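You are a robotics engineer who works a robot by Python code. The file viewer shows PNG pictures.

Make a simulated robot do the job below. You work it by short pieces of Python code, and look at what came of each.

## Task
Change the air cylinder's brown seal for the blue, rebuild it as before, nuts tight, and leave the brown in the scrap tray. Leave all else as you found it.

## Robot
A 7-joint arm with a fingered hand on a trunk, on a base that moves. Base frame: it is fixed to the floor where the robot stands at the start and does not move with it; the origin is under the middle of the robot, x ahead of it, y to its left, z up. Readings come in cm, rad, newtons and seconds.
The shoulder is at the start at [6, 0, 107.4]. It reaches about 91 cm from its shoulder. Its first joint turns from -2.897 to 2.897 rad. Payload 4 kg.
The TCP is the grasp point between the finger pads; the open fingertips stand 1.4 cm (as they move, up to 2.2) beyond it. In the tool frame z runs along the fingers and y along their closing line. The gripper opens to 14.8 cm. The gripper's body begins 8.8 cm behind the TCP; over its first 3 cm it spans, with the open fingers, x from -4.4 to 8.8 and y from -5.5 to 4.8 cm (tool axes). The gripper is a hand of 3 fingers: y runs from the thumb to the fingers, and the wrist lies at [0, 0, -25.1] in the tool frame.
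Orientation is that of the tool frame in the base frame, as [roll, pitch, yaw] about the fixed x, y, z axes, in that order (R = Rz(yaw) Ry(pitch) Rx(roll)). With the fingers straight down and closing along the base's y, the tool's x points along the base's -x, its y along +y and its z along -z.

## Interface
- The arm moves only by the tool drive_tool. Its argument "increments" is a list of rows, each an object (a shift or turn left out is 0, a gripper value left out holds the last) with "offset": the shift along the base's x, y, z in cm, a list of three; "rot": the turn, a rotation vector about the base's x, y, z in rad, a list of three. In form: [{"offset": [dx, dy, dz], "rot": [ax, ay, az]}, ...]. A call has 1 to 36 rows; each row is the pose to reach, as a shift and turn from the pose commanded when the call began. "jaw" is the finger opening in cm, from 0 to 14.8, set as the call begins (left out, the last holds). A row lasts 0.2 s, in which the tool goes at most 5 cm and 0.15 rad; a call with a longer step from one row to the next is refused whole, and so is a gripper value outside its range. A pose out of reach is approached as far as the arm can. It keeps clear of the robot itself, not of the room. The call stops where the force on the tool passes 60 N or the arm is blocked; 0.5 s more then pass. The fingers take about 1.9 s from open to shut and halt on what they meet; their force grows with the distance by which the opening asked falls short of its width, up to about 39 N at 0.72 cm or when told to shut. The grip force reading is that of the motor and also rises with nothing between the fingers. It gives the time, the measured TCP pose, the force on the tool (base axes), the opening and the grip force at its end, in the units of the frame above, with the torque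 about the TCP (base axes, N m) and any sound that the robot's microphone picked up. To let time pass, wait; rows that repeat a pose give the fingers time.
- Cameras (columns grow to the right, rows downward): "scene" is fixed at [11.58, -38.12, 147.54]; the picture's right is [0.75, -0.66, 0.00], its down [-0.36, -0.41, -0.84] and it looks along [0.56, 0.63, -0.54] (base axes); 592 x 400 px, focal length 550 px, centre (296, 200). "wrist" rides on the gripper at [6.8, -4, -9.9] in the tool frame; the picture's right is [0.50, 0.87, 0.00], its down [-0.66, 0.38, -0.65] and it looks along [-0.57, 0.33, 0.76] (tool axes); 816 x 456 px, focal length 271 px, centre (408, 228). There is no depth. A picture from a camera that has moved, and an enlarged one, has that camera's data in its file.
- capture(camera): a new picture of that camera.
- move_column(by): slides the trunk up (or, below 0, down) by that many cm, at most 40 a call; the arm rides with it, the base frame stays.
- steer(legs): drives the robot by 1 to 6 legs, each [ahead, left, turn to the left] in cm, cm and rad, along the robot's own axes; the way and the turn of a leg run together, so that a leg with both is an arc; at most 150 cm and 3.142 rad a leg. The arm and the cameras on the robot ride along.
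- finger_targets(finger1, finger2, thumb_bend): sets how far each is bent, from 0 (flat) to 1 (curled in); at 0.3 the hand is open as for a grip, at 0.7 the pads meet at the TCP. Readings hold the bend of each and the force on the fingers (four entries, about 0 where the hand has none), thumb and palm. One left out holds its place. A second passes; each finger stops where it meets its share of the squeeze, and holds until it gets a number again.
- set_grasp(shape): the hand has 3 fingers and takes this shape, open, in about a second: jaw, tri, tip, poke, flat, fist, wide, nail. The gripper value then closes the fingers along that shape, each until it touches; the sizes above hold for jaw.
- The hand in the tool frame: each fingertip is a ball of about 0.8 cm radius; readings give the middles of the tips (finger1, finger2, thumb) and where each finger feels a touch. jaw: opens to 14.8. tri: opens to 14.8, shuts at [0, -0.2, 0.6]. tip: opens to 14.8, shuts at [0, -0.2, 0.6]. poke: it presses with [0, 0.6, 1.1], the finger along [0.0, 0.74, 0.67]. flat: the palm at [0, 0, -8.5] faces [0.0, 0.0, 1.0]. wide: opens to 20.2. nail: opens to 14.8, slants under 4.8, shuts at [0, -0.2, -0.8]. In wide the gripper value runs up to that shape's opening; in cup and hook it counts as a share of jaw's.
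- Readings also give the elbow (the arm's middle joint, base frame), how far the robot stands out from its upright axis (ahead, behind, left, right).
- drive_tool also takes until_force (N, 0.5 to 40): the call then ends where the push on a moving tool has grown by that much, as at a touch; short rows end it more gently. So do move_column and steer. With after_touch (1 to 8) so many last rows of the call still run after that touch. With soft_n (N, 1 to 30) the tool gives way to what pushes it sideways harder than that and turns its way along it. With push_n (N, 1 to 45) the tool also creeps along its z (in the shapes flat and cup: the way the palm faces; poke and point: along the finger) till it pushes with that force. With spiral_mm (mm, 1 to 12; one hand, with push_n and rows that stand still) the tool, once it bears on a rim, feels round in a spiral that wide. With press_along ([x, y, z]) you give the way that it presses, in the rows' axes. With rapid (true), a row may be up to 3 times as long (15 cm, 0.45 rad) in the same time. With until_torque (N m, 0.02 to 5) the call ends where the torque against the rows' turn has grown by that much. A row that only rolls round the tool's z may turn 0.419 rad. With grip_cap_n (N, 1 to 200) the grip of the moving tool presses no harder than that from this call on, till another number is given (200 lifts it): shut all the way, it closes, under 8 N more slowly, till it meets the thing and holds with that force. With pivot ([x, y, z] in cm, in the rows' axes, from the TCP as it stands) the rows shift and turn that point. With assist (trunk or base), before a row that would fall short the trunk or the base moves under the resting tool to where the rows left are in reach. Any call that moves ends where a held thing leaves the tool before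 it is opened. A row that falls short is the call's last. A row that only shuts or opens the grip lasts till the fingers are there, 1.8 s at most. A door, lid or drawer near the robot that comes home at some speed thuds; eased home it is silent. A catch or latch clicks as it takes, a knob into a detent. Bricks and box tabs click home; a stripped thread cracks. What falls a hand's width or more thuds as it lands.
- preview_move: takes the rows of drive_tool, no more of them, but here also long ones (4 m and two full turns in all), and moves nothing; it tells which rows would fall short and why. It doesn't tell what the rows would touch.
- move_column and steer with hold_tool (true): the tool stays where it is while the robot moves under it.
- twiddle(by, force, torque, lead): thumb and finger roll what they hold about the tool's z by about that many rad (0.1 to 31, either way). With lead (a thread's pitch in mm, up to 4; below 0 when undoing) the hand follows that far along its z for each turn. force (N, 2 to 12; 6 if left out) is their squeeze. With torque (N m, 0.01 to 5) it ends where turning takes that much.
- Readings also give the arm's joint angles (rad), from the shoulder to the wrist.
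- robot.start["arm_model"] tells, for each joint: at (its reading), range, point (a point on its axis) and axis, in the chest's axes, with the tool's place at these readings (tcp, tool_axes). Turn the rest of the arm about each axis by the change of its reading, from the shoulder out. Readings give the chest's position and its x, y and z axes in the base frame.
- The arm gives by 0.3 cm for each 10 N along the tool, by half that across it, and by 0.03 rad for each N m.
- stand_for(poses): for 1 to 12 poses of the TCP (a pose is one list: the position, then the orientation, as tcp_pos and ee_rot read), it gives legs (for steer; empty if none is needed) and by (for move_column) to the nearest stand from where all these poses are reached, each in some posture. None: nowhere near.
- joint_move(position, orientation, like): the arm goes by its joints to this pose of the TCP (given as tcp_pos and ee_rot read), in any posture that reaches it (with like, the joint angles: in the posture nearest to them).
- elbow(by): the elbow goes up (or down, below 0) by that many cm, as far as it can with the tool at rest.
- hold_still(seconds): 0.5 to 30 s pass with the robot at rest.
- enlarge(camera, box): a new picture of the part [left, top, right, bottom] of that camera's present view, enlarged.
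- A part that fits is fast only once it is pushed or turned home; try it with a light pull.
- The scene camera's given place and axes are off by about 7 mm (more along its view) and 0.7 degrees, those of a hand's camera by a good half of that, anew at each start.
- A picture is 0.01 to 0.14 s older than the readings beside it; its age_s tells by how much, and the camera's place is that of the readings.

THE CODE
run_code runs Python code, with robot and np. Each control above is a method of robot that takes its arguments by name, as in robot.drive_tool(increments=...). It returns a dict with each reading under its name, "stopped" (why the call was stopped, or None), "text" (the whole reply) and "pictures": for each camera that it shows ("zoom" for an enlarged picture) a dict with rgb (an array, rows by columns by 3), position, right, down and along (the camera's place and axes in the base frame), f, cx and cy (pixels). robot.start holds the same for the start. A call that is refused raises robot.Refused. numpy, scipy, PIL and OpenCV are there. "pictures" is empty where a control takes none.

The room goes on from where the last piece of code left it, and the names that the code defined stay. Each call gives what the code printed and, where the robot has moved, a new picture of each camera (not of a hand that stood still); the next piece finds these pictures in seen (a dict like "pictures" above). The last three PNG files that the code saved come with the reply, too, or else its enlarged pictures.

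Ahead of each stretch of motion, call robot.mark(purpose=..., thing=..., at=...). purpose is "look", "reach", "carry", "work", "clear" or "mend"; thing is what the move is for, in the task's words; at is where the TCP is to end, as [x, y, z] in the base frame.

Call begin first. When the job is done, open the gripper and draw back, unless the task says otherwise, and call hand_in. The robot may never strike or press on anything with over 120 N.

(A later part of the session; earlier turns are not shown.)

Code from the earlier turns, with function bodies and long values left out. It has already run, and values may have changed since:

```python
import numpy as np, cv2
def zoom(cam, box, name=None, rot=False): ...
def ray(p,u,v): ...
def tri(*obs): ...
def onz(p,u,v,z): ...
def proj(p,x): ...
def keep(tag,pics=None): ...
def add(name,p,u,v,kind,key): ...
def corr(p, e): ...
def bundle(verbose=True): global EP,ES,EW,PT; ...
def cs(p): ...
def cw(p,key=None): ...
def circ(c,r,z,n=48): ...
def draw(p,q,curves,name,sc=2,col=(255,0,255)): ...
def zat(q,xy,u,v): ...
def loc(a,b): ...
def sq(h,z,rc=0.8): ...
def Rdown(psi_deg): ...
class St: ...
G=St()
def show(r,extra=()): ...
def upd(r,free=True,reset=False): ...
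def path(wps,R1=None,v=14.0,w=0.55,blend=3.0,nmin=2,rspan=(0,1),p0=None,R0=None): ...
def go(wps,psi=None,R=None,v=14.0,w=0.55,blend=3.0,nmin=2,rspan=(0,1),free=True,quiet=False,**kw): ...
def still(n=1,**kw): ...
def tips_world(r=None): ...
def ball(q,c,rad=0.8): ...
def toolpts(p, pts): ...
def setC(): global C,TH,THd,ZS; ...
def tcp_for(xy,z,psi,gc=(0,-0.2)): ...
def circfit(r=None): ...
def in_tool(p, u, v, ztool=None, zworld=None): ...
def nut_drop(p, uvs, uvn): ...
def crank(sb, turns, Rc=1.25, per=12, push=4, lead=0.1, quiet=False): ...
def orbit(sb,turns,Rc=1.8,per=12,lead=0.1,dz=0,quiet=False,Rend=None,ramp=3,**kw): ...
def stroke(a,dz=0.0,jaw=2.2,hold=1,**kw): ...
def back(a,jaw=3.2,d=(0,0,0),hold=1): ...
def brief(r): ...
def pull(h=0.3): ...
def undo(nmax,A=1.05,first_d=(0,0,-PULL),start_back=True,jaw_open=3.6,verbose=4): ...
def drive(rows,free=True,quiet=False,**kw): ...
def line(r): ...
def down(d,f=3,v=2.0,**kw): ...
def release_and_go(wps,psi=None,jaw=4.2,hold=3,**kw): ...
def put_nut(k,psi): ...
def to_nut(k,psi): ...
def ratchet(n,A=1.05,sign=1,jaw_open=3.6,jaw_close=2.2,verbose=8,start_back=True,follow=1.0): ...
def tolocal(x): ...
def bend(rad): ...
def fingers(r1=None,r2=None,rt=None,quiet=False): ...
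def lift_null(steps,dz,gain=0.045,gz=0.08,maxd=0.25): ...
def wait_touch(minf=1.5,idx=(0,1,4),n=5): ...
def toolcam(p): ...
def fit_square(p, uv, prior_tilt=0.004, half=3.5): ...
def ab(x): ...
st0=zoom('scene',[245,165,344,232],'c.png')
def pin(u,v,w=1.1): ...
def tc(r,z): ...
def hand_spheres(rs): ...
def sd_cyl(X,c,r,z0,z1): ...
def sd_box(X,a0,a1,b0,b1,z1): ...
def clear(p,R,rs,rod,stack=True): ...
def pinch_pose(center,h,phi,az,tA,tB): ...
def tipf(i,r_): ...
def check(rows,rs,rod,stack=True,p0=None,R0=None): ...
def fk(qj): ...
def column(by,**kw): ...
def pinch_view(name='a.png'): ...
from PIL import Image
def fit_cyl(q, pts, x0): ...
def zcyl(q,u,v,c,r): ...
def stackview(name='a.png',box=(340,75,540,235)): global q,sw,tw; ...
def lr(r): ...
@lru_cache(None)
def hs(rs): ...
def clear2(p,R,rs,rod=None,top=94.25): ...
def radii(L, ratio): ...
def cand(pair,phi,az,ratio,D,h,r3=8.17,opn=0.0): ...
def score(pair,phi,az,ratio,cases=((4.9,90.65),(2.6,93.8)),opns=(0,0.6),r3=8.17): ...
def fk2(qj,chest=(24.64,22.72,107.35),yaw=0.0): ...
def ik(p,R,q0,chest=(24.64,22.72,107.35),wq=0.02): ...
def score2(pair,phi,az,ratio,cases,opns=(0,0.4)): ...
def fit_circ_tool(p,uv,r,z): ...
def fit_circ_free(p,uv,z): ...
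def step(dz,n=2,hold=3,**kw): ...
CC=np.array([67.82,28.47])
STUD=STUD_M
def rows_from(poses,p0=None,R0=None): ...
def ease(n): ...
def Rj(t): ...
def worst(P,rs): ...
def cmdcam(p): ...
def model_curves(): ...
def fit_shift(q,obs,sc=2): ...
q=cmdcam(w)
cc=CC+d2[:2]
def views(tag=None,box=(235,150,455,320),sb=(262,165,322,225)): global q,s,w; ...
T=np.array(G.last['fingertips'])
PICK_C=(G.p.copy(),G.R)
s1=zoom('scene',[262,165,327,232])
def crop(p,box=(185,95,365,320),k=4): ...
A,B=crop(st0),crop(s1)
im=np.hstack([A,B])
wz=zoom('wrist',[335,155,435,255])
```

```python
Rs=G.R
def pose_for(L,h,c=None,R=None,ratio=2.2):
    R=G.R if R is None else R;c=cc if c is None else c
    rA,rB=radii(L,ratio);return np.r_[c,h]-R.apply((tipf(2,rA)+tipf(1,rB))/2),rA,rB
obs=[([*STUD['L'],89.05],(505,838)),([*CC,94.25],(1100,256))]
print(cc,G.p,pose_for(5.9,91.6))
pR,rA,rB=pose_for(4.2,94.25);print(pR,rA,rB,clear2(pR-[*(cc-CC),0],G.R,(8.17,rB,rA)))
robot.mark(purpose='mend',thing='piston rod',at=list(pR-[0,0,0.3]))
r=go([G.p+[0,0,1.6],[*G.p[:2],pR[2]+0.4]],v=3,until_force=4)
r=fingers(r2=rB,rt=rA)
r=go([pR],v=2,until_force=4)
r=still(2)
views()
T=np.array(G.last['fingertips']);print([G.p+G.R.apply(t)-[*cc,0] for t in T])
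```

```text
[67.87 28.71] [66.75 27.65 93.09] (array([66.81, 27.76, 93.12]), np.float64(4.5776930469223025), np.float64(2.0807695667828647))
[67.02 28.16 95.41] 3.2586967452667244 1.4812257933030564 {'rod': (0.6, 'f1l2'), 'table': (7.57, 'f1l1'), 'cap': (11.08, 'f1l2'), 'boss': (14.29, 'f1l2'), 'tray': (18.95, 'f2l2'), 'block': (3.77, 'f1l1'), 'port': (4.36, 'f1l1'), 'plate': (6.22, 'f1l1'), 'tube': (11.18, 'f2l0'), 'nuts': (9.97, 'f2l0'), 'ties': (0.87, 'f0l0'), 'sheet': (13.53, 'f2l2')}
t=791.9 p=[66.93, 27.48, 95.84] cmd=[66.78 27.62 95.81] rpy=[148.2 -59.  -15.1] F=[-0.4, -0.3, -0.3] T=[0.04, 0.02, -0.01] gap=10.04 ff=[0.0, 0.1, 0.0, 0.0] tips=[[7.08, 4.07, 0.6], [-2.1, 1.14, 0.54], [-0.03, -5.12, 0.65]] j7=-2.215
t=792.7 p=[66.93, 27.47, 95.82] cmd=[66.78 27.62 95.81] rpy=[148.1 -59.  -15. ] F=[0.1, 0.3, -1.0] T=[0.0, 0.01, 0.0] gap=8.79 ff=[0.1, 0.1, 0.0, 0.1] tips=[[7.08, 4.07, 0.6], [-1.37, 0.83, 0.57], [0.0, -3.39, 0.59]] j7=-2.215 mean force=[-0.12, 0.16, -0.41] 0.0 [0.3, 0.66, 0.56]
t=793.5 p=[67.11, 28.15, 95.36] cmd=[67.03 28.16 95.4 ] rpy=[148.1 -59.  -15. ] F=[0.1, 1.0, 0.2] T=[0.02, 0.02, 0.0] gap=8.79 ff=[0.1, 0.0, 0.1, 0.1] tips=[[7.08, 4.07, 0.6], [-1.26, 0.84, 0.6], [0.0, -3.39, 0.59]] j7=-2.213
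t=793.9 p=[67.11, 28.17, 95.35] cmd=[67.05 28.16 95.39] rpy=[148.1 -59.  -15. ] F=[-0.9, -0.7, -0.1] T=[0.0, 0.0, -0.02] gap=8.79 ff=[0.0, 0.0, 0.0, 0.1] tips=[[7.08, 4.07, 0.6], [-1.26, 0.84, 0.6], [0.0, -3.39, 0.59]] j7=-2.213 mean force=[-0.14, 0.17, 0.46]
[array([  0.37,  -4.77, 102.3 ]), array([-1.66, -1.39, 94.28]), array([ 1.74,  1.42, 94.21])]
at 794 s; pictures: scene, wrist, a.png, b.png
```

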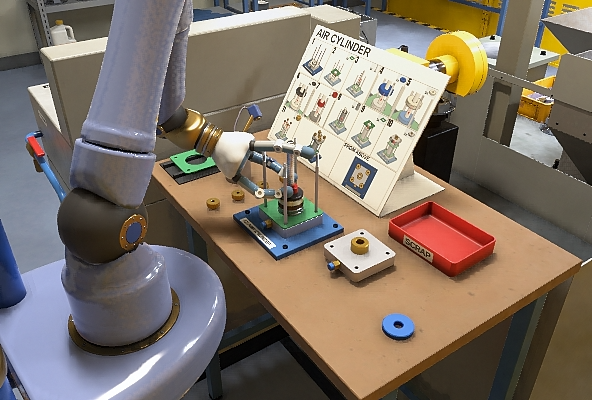

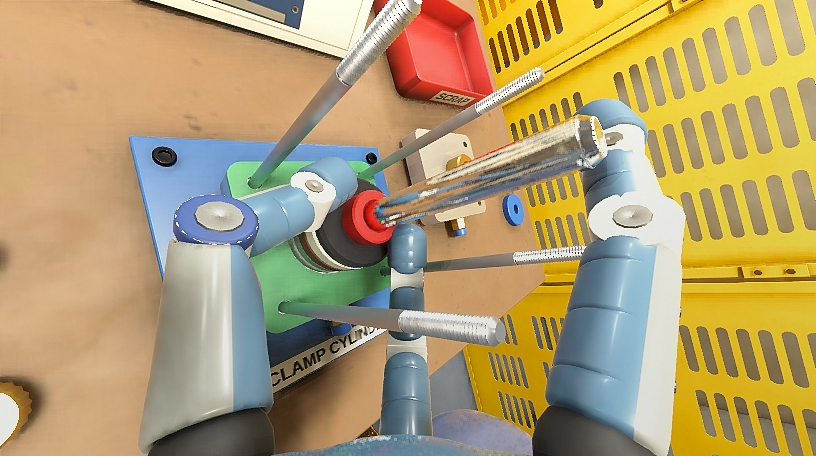

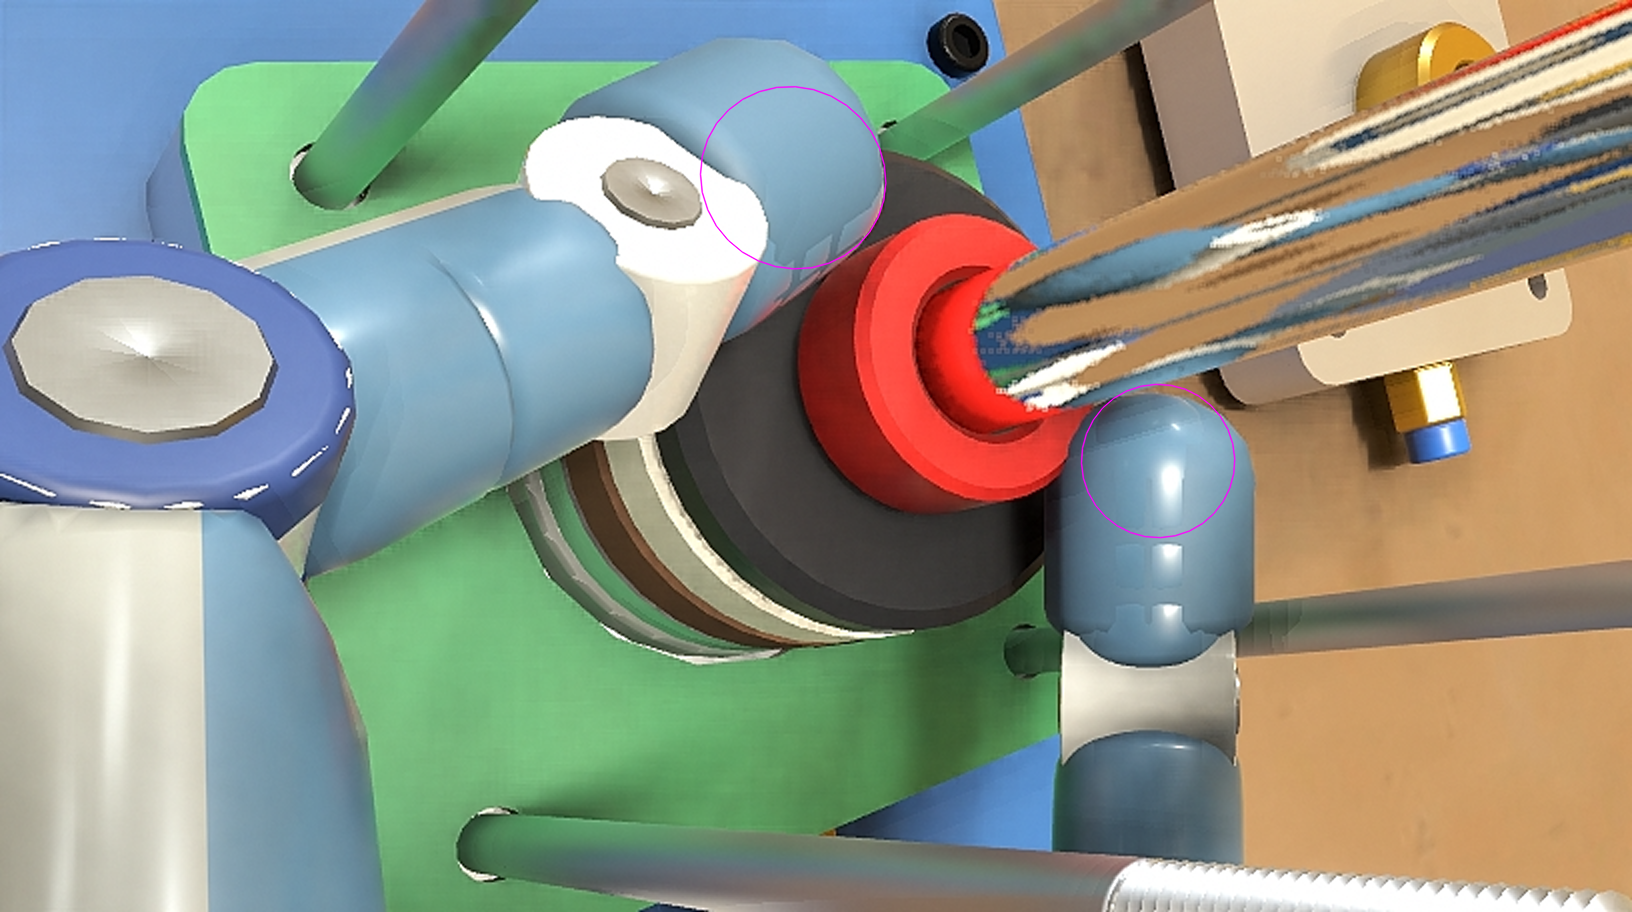

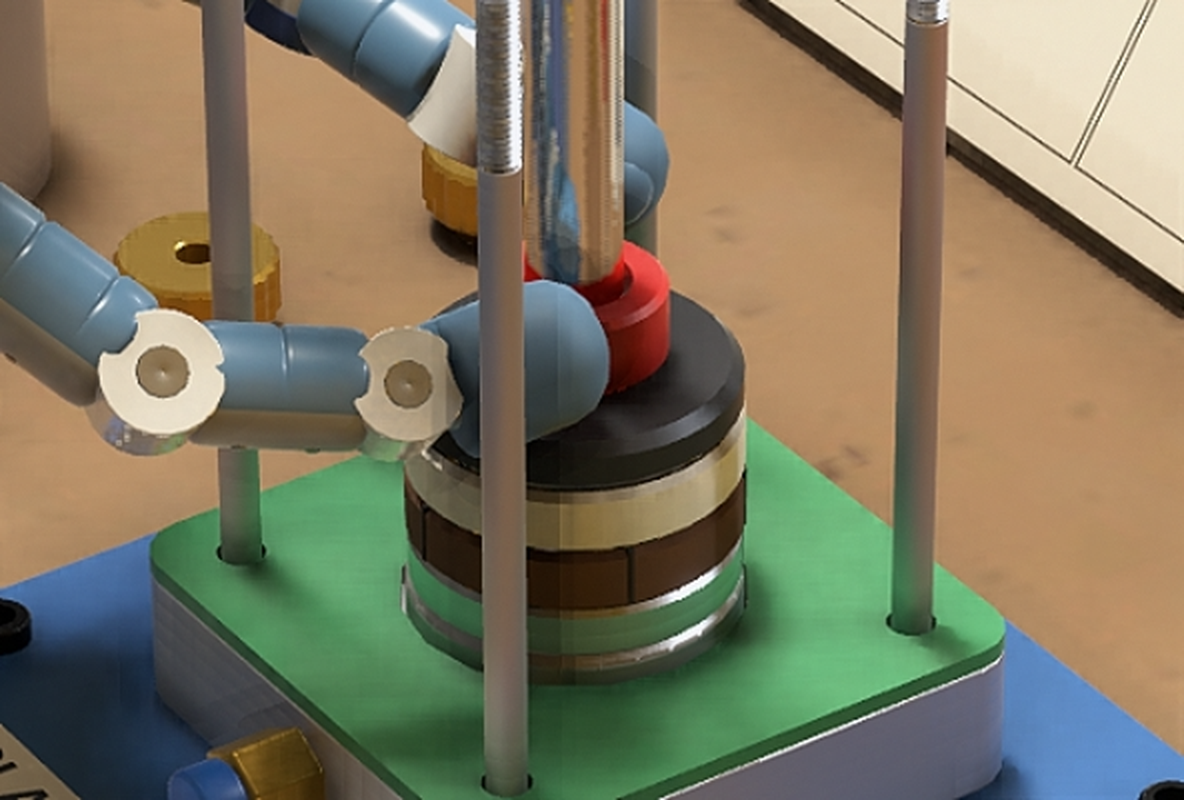

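```python
print(clear2(G.p-[*(cc-CC),1.3],G.R,(8.17,1.5,3.35))['ties'])
robot.mark(purpose='work',thing='piston rod',at=list(G.p-[0,0,0.8]))
zR0=G.p[2]
r=down(0.8,3,v=1.0,free=False,grip_cap_n=200)
zT=G.p[2]
r=down(1.0,18,v=1.0,free=False)
r=still(3,free=False)
print(r['text'])
views()
```

```text
(0.58, 'f0l0')
t=795.2 p=[67.0, 28.15, 94.67] cmd=[67.05 28.16 94.59] rpy=[147.9 -59.  -15. ] F=[0.4, -1.2, 2.8] T=[0.0, 0.0, -0.01] gap=8.79 ff=[0.0, 2.8, 0.3, 0.0] tips=[[7.08, 4.07, 0.6], [-1.27, 0.87, 0.56], [0.0, -3.39, 0.59]] j7=-2.183 touch=[None, [-1.73, 0.5, 0.89], None]
t=797.3 p=[66.9, 28.37, 94.28] cmd=[67.05 28.16 94.28] rpy=[148.5 -59.5 -15.2] F=[-2.8, 4.8, 14.2] T=[-0.06, -0.51, 0.15] gap=8.81 ff=[0.1, 0.0, 0.0, 0.0] tips=[[7.08, 4.07, 0.6], [-1.17, 0.77, 0.4], [0.0, -3.53, 0.63]] j7=-2.159 heard=pop STOP:stopped in row 5: the force on the tool changed by as much as was asked; the commanded pos
t=798.7 p=[67.03, 28.38, 94.43] cmd=[67.05 28.16 94.28] rpy=[148.7 -59.2 -15.2] F=[-1.9, 3.7, 12.8] T=[-0.02, -0.32, 0.12] gap=8.79 ff=[0.0, 0.1, 0.0, 0.0] tips=[[7.08, 4.07, 0.6], [-0.99, 0.81, 0.52], [-0.03, -3.34, 0.59]] j7=-2.168 mean force=[-0.59, 2.94, 10.59]
time: 798.7
tcp_pos: [67.03, 28.38, 94.43]
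ee_rot: [2.596, -1.034, -0.266]
ft_force: [-1.9, 3.7, 12.8]
mean force: [-0.59, 2.94, 10.59]
torque: [-0.02, -0.32, 0.12]
finger_gap: 8.79
finger_force: 0.1
shape: fingers
bend: [0.3, 0.67, 0.56]
finger forces: [0.0, 0.1, 0.0, 0.0, 0.0, 0.0]
fingertips: [[7.08, 4.07, 0.6], [-0.99, 0.81, 0.52], [-0.03, -3.34, 0.59]]
joint angles: [-0.344, 0.522, 0.517, 2.356, -1.412, 1.407, -2.168]
elbow: [48.28, 30.58, 133.82]
joints allow a turn about the tool's z of: [5.236, -0.873]
trunk travel left (down, up): [-49.9, 9.1]
robot x, y, heading: [24.73, 22.64, -0.002]
stands out: [46.3, 30.8, 33.0, 28.8]
chest position: [24.56, 22.77, 106.39]
chest axes: [[1.0, -0.0057, 0.0006], [0.0057, 1.0, -0.0004], [-0.0006, 0.0004, 1.0]]
at 801 s; pictures: scene, wrist, a.png, b.png
```

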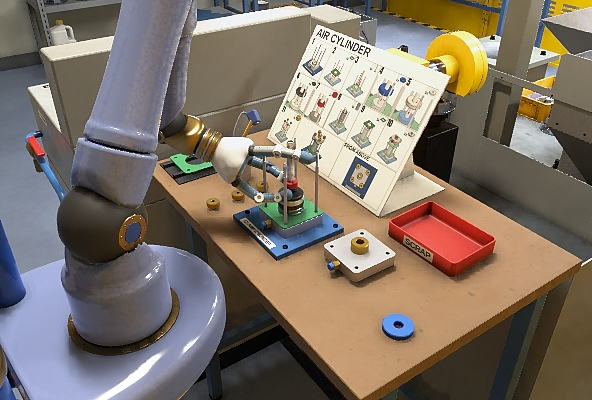

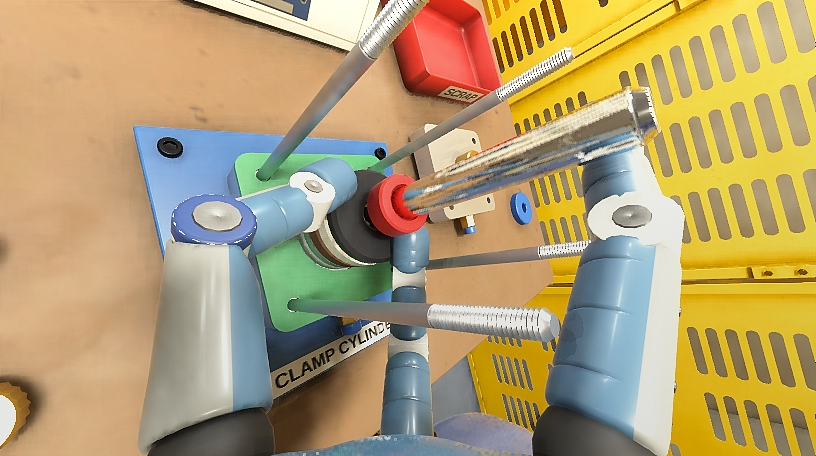

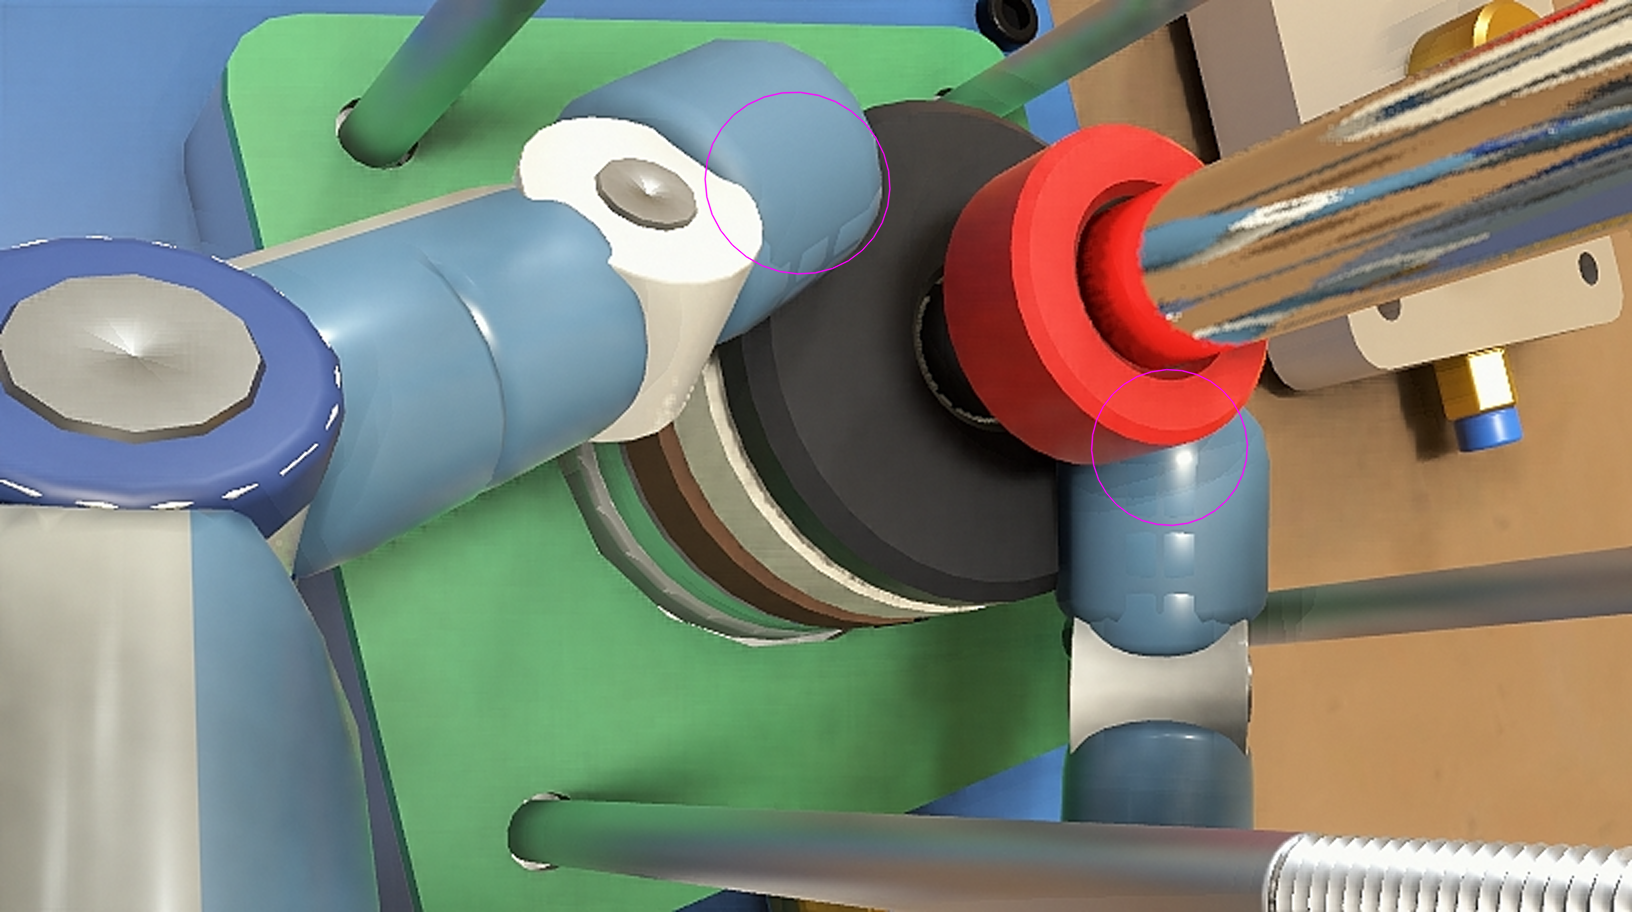

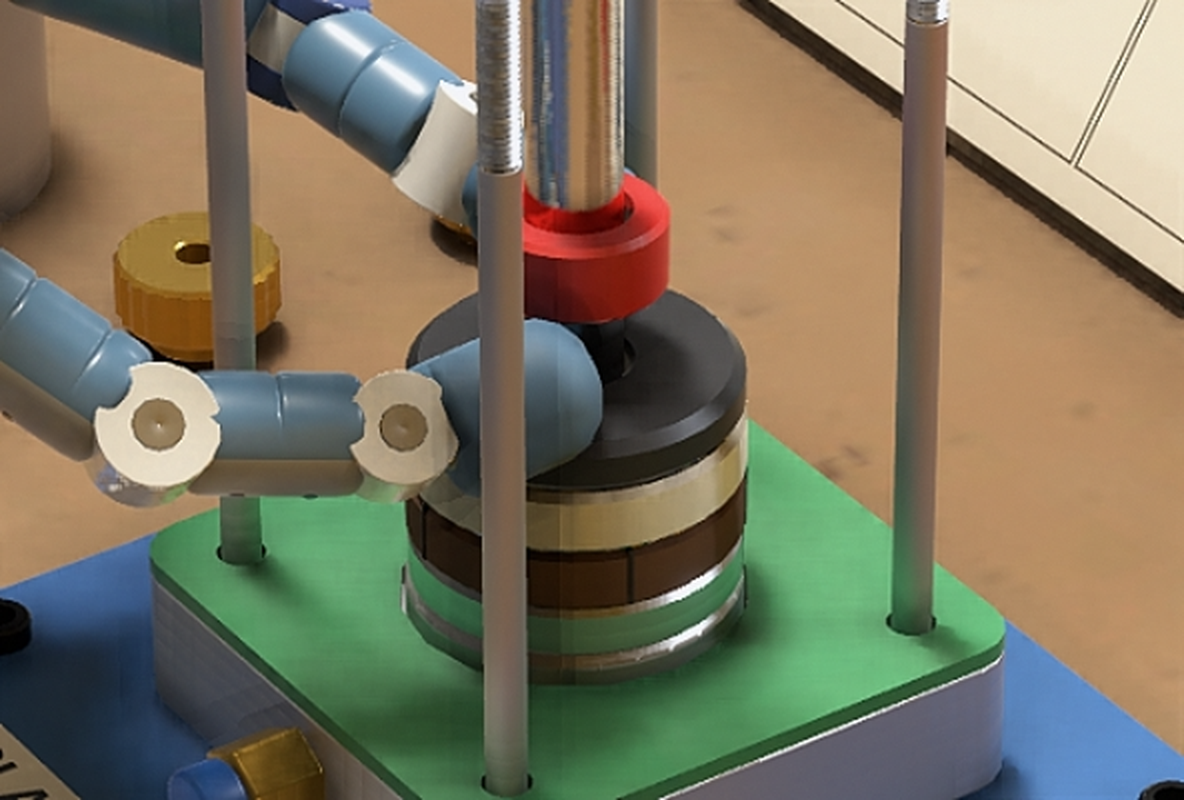

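```python
r=robot.hold_still(seconds=0.5);G.last=r;print(r['text'])
s2=zoom('scene',[225,125,335,215]);Image.fromarray(s2['rgb']).resize((1480,1000),Image.LANCZOS).save('a.png')
c_=robot.capture(camera='wrist');Image.fromarray(c_['pictures']['wrist']['rgb']).resize((1632,912),Image.LANCZOS).save('b.png')
print(clear2(np.array(r['tcp_pos'])-[*(cc-CC),0],G.R,(8.17,1.3,3.35)))
```

```text
time: 804.3
tcp_pos: [67.05, 28.19, 94.4]
ee_rot: [2.593, -1.027, -0.269]
ft_force: [1.4, 1.4, 9.6]
mean force: [1.04, 2.03, 10.57]
torque: [0.26, 0.34, -0.19]
finger_gap: 8.8
finger_force: 2.4
shape: fingers
bend: [0.3, 0.68, 0.56]
finger forces: [0.0, 5.1, 0.1, 0.0, 0.0, 0.1]
fingertips: [[7.08, 4.07, 0.6], [-0.99, 0.81, 0.52], [-0.03, -3.34, 0.59]]
touch: [-, [-1.67, 0.66, 0.82], -]
joint angles: [-0.34, 0.52, 0.518, 2.354, -1.408, 1.401, -2.176]
elbow: [48.28, 30.58, 133.82]
trunk travel left (down, up): [-49.9, 9.1]
robot x, y, heading: [24.73, 22.64, -0.002]
stands out: [46.3, 30.8, 33.0, 28.8]
chest position: [24.55, 22.78, 106.4]
chest axes: [[1.0, -0.0056, 0.0007], [0.0056, 1.0, -0.0004], [-0.0007, 0.0004, 1.0]]
{'rod': (0.42, 'f1l2'), 'table': (6.65, 'f1l1'), 'cap': (10.72, 'f1l2'), 'boss': (14.08, 'f1l2'), 'tray': (18.71, 'f2l2'), 'block': (2.85, 'f1l1'), 'port': (3.47, 'f1l1'), 'plate': (5.3, 'f1l1'), 'tube': (10.91, 'palm'), 'nuts': (9.12, 'f2l0'), 'ties': (0.56, 'f0l0'), 'sheet': (13.14, 'f2l2')}
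at 806 s; pictures: scene, wrist, a.png, b.png
```

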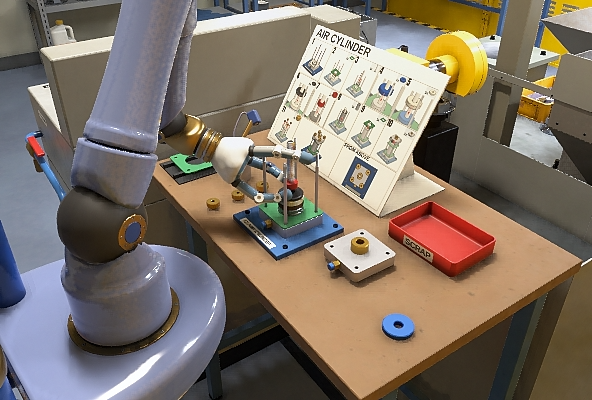

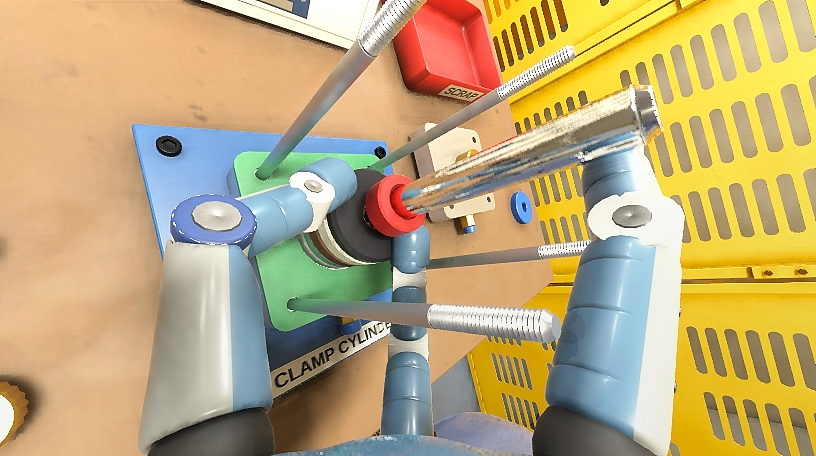

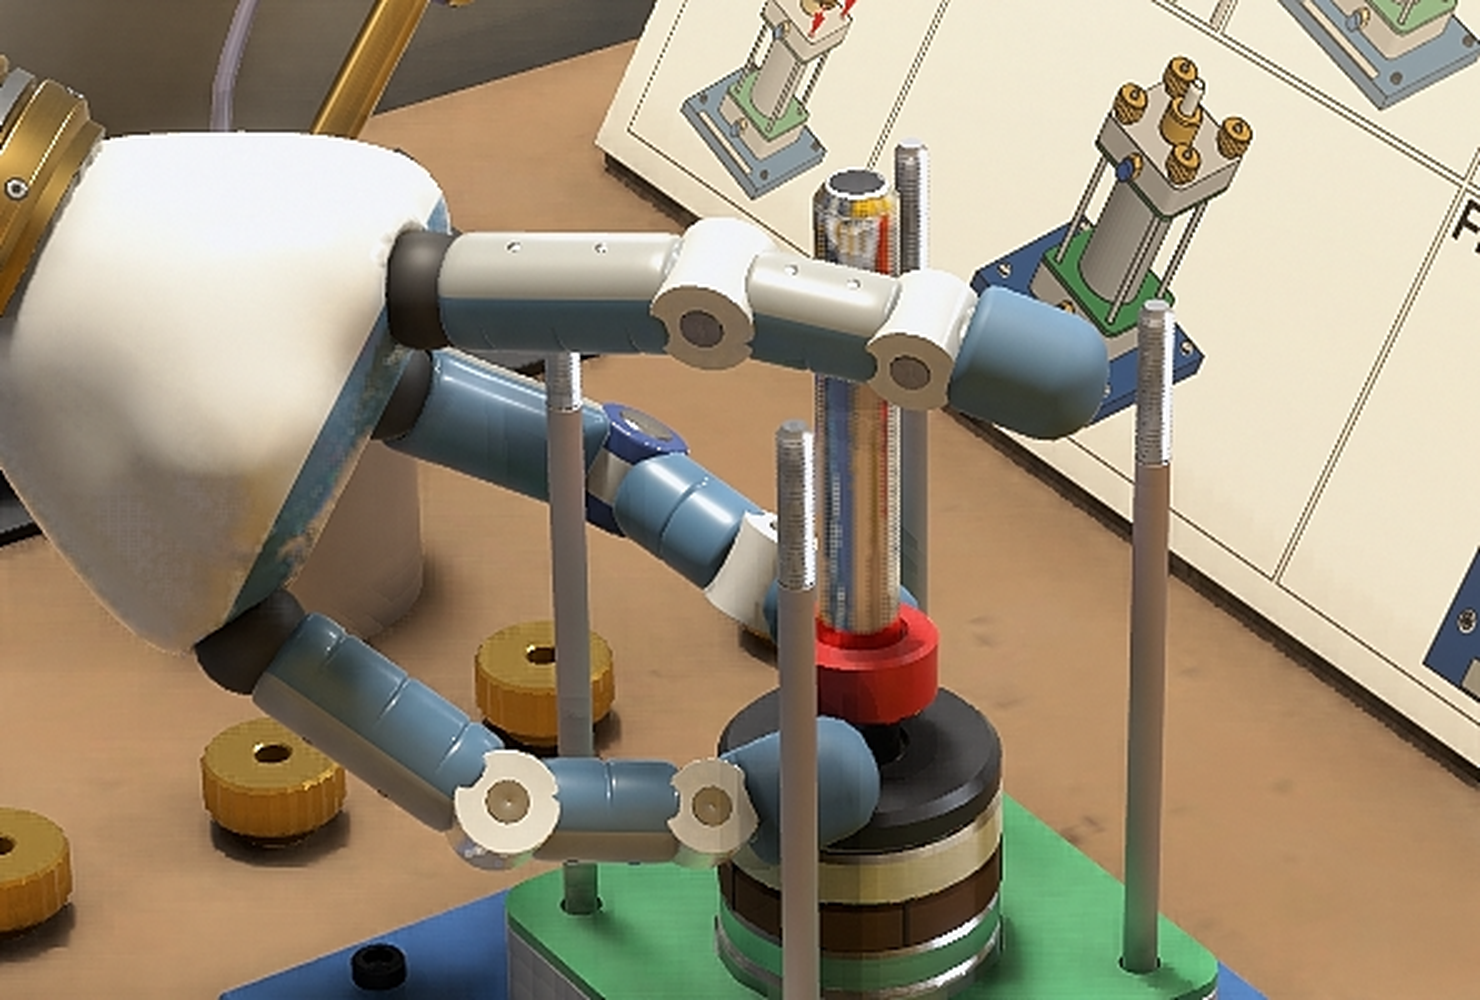

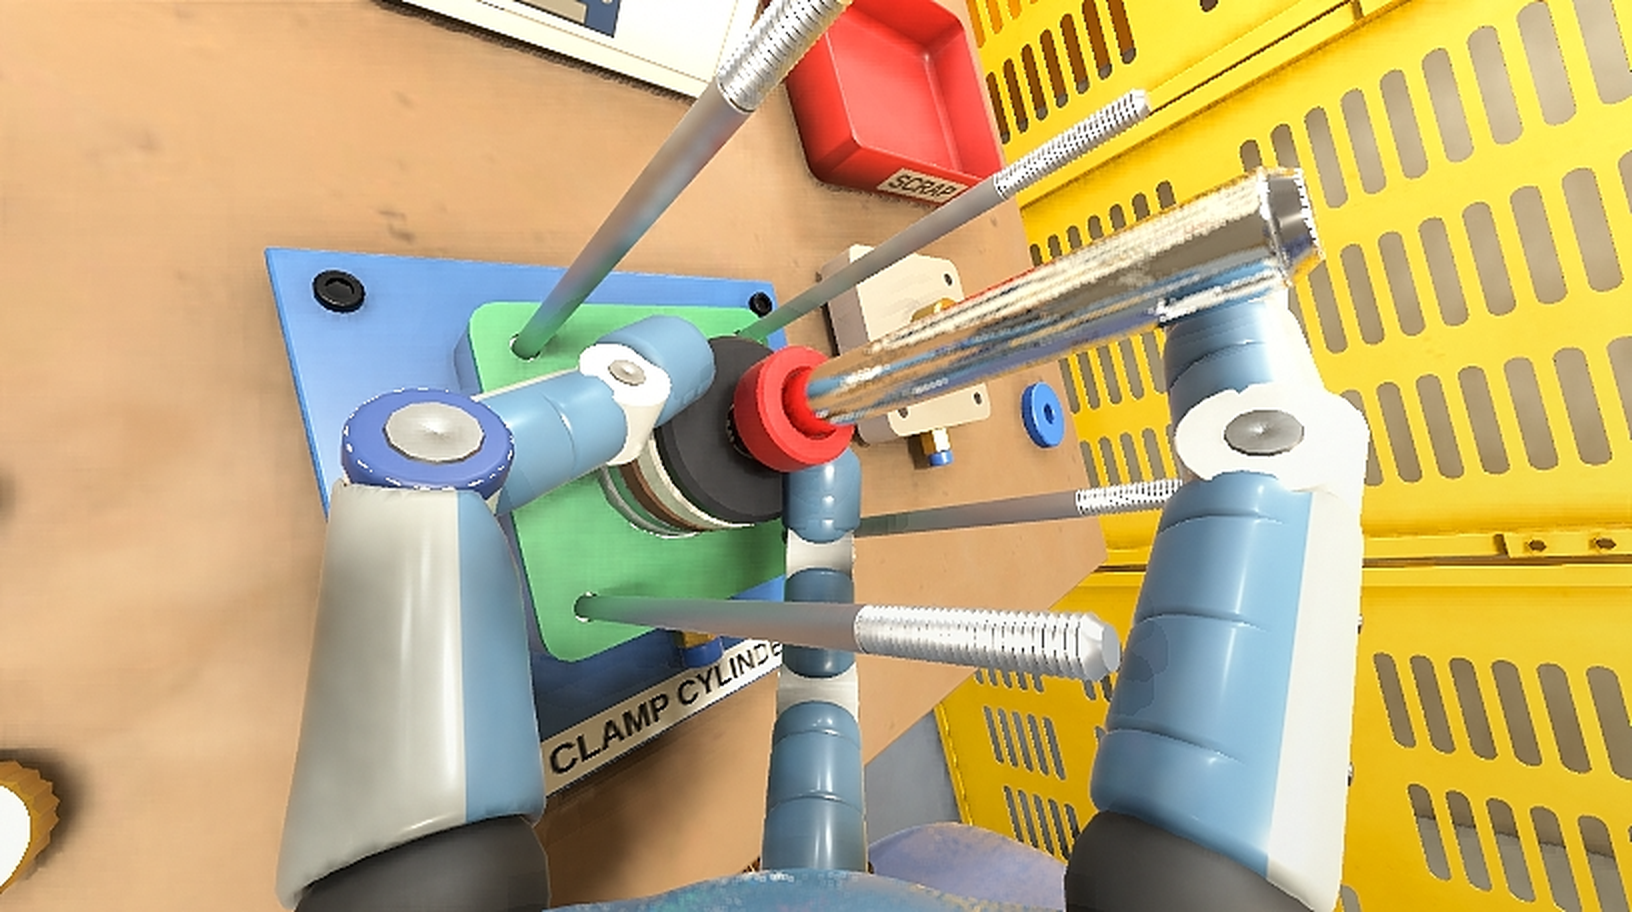

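```python
robot.mark(purpose='reach',thing='red sleeve',at=[67.03,28.16,94.95])
G.p=np.array([67.05,28.16,94.28])
r=go([[67.04,28.16,95.0]],v=1.5,free=False,grip_cap_n=9)
r=fingers(r2=1.85,rt=3.3)
r=still(2)
views()
T=np.array(G.last['fingertips']);print([G.p+G.R.apply(t)-[*cc,0] for t in T])
```

```text
t=808.0 p=[67.08, 28.23, 94.85] cmd=[67.04 28.16 95.  ] rpy=[148.2 -58.8 -15.2] F=[1.0, 1.6, 2.4] T=[-0.02, 0.01, 0.01] gap=8.78 ff=[0.0, 4.0, 0.1, 0.1] tips=[[7.08, 4.07, 0.6], [-1.44, 0.69, 0.62], [-0.03, -3.34, 0.59]] j7=-2.19 touch=[None, [-2.03, 0.48, 1.14], None]
t=809.4 p=[67.1, 28.24, 94.81] cmd=[67.04 28.16 95.  ] rpy=[148.1 -58.7 -14.8] F=[0.3, -1.6, 4.7] T=[-0.03, 0.03, 0.0] gap=8.78 ff=[0.1, 4.4, 0.0, 0.1] tips=[[7.08, 4.07, 0.6], [-1.59, 0.9, 0.45], [-0.03, -3.34, 0.59]] j7=-2.192 mean force=[0.04, -0.81, 2.84] touch=[None, [-2.22, 0.7, 0.88], None] 1.7 [0.3, 0.65, 0.56]
t=810.2 p=[67.07, 28.28, 94.83] cmd=[67.05 28.2  94.94] rpy=[148.1 -58.7 -14.8] F=[-0.4, -0.5, 5.0] T=[-0.06, 0.07, 0.01] gap=8.78 ff=[0.1, 5.2, 0.0, 0.1] tips=[[7.08, 4.07, 0.6], [-1.59, 0.9, 0.45], [-0.03, -3.34, 0.59]] j7=-2.194 mean force=[-1.13, -0.44, 4.37] touch=[None, [-2.25, 0.71, 1.04], None]
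[array([  0.38,  -4.73, 101.86]), array([-1.94, -1.24, 93.63]), array([ 1.7 ,  1.43, 93.75])]
at 810 s; pictures: scene, wrist, a.png, b.png
```

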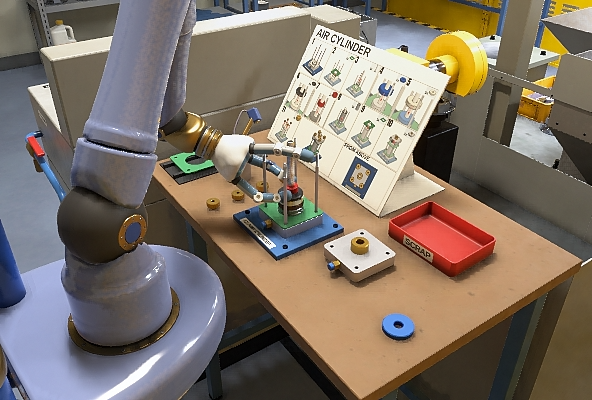

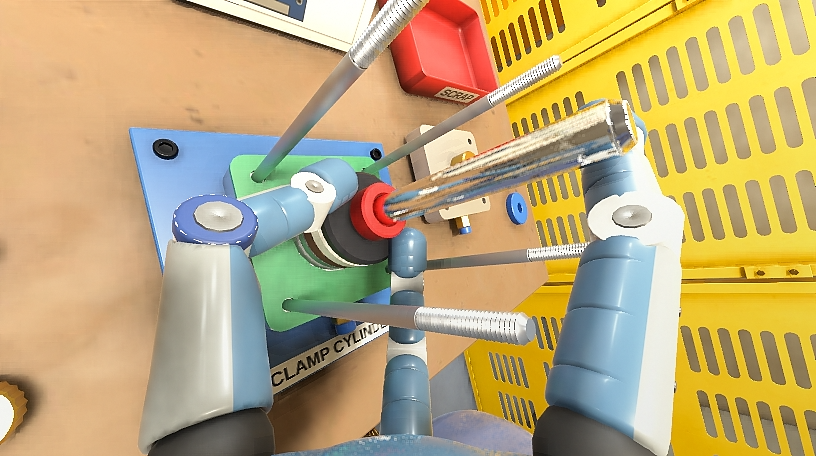

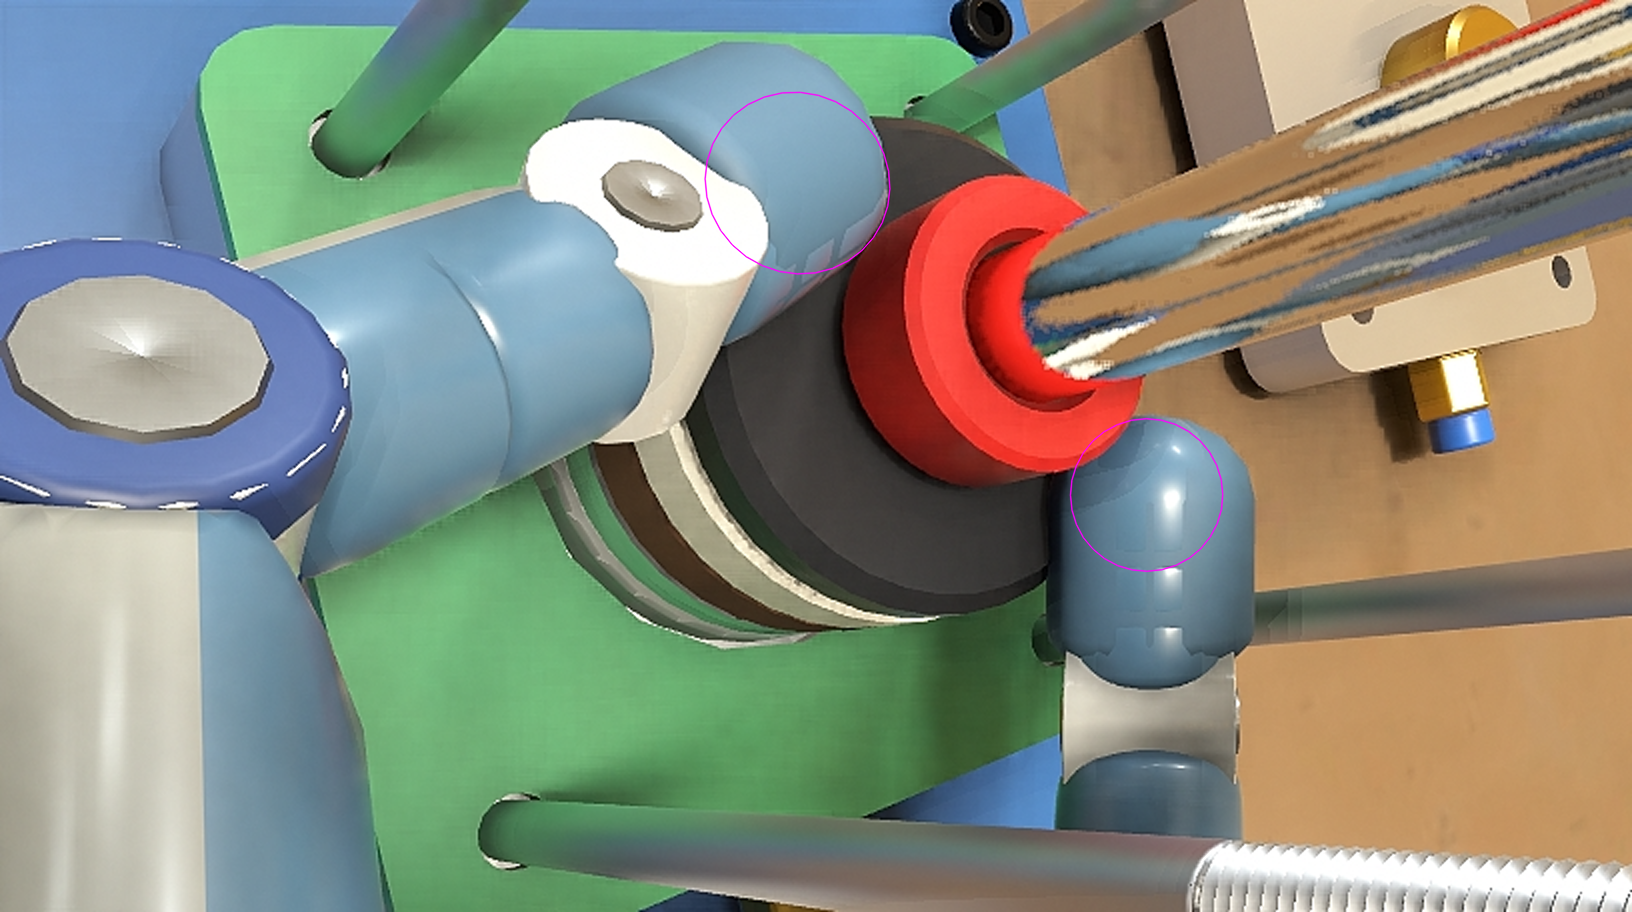

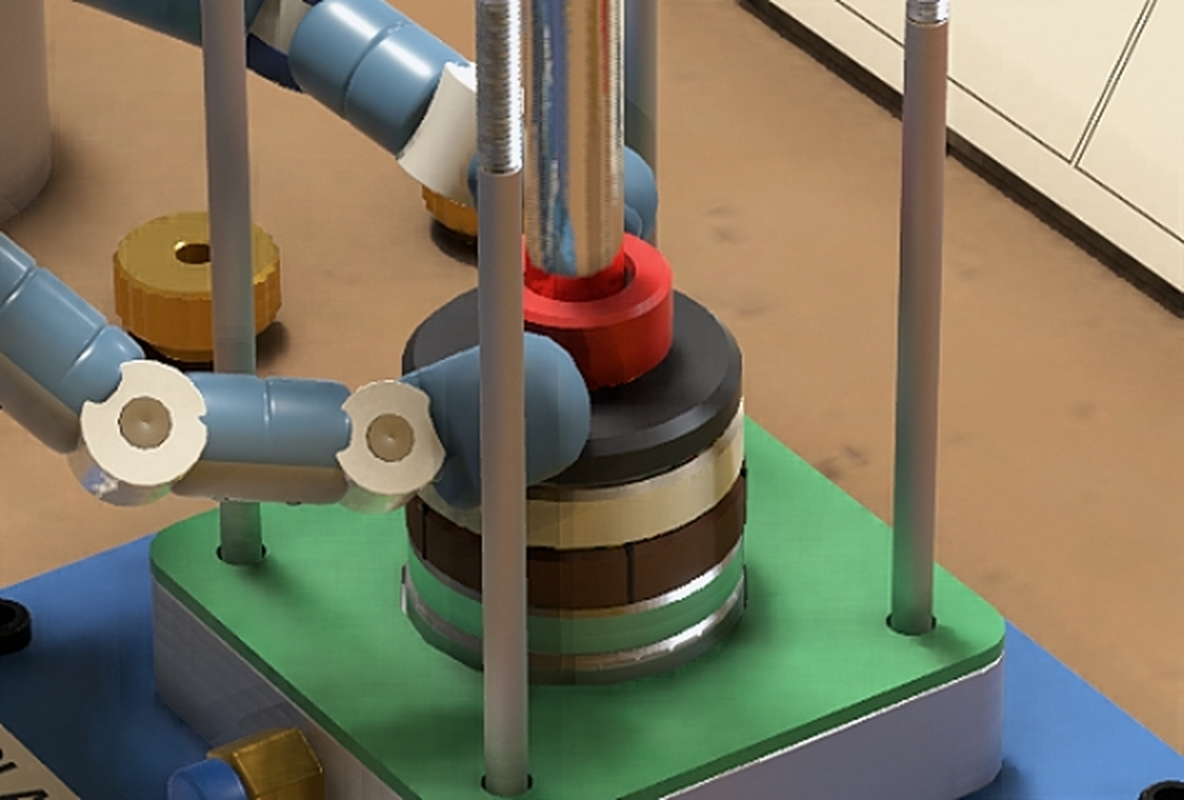

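```python
robot.mark(purpose='reach',thing='cream ring',at=list(PICK_C[0]))
r=go([G.p+[0,0,0.9]],v=2.5,quiet=True)
r=fingers(r2=2.45,rt=5.0,quiet=True)
pk=np.array([66.79,27.68,93.17])
r=go([[*pk[:2],G.p[2]-0.2],pk],v=2.5,blend=0.4,until_force=3.5)
if not r['stopped']:
    r=fingers(r2=2.0,rt=4.5)
    r=still(3,free=False)
    robot.mark(purpose='work',thing='cream ring with black ring and red sleeve',at=[*G.p[:2],G.p[2]+0.5])
    for i in range(2):
        r=step(0.22)
        if r['stopped']: break
views()
```

```text
t=814.0 p=[66.76, 27.83, 92.88] cmd=[66.78 27.71 93.11] rpy=[148.2 -58.7 -15. ] F=[-0.3, 0.2, -1.2] T=[0.01, 0.0, 0.02] gap=10.04 ff=[0.0, 0.0, 0.1, 0.0] tips=[[7.08, 4.07, 0.6], [-2.16, 1.23, 0.61], [-0.03, -5.05, 0.57]] j7=-2.122
t=815.1 p=[66.75, 27.81, 92.88] cmd=[66.78 27.71 93.11] rpy=[148.2 -58.7 -15.1] F=[-0.5, 0.6, -0.8] T=[0.01, 0.0, 0.02] gap=9.73 ff=[0.1, 3.2, 2.9, 0.1] tips=[[7.08, 4.07, 0.6], [-1.67, 1.18, 0.66], [-0.07, -4.72, 0.58]] j7=-2.124 mean force=[-0.37, -0.03, -0.12] touch=[None, [-1.67, 0.57, 0.51], [-0.1, -4.11, 0.73]] 3.3 [0.3, 0.63, 0.49]
t=815.8 p=[66.75, 27.81, 92.89] cmd=[66.78 27.71 93.11] rpy=[148.2 -58.7 -15.1] F=[-0.5, -0.1, 1.4] T=[-0.07, 0.04, -0.01] gap=9.73 ff=[0.0, 3.3, 2.8, 0.0] tips=[[7.08, 4.07, 0.6], [-1.67, 1.18, 0.66], [-0.07, -4.72, 0.58]] j7=-2.124 mean force=[-0.59, 0.01, 0.36] touch=[None, [-1.6, 0.6, 0.59], [-0.13, -4.08, 0.63]]
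cmd z=93.33 z=93.1 F=[-0.12, -0.14, -0.71] ff=[0.0, 3.3, 3.0]  []
cmd z=93.55 z=93.38 F=[-0.15, 0.23, -1.31] ff=[0.0, 3.3, 3.1]  []
at 818 s; pictures: scene, wrist, a.png, b.png
```

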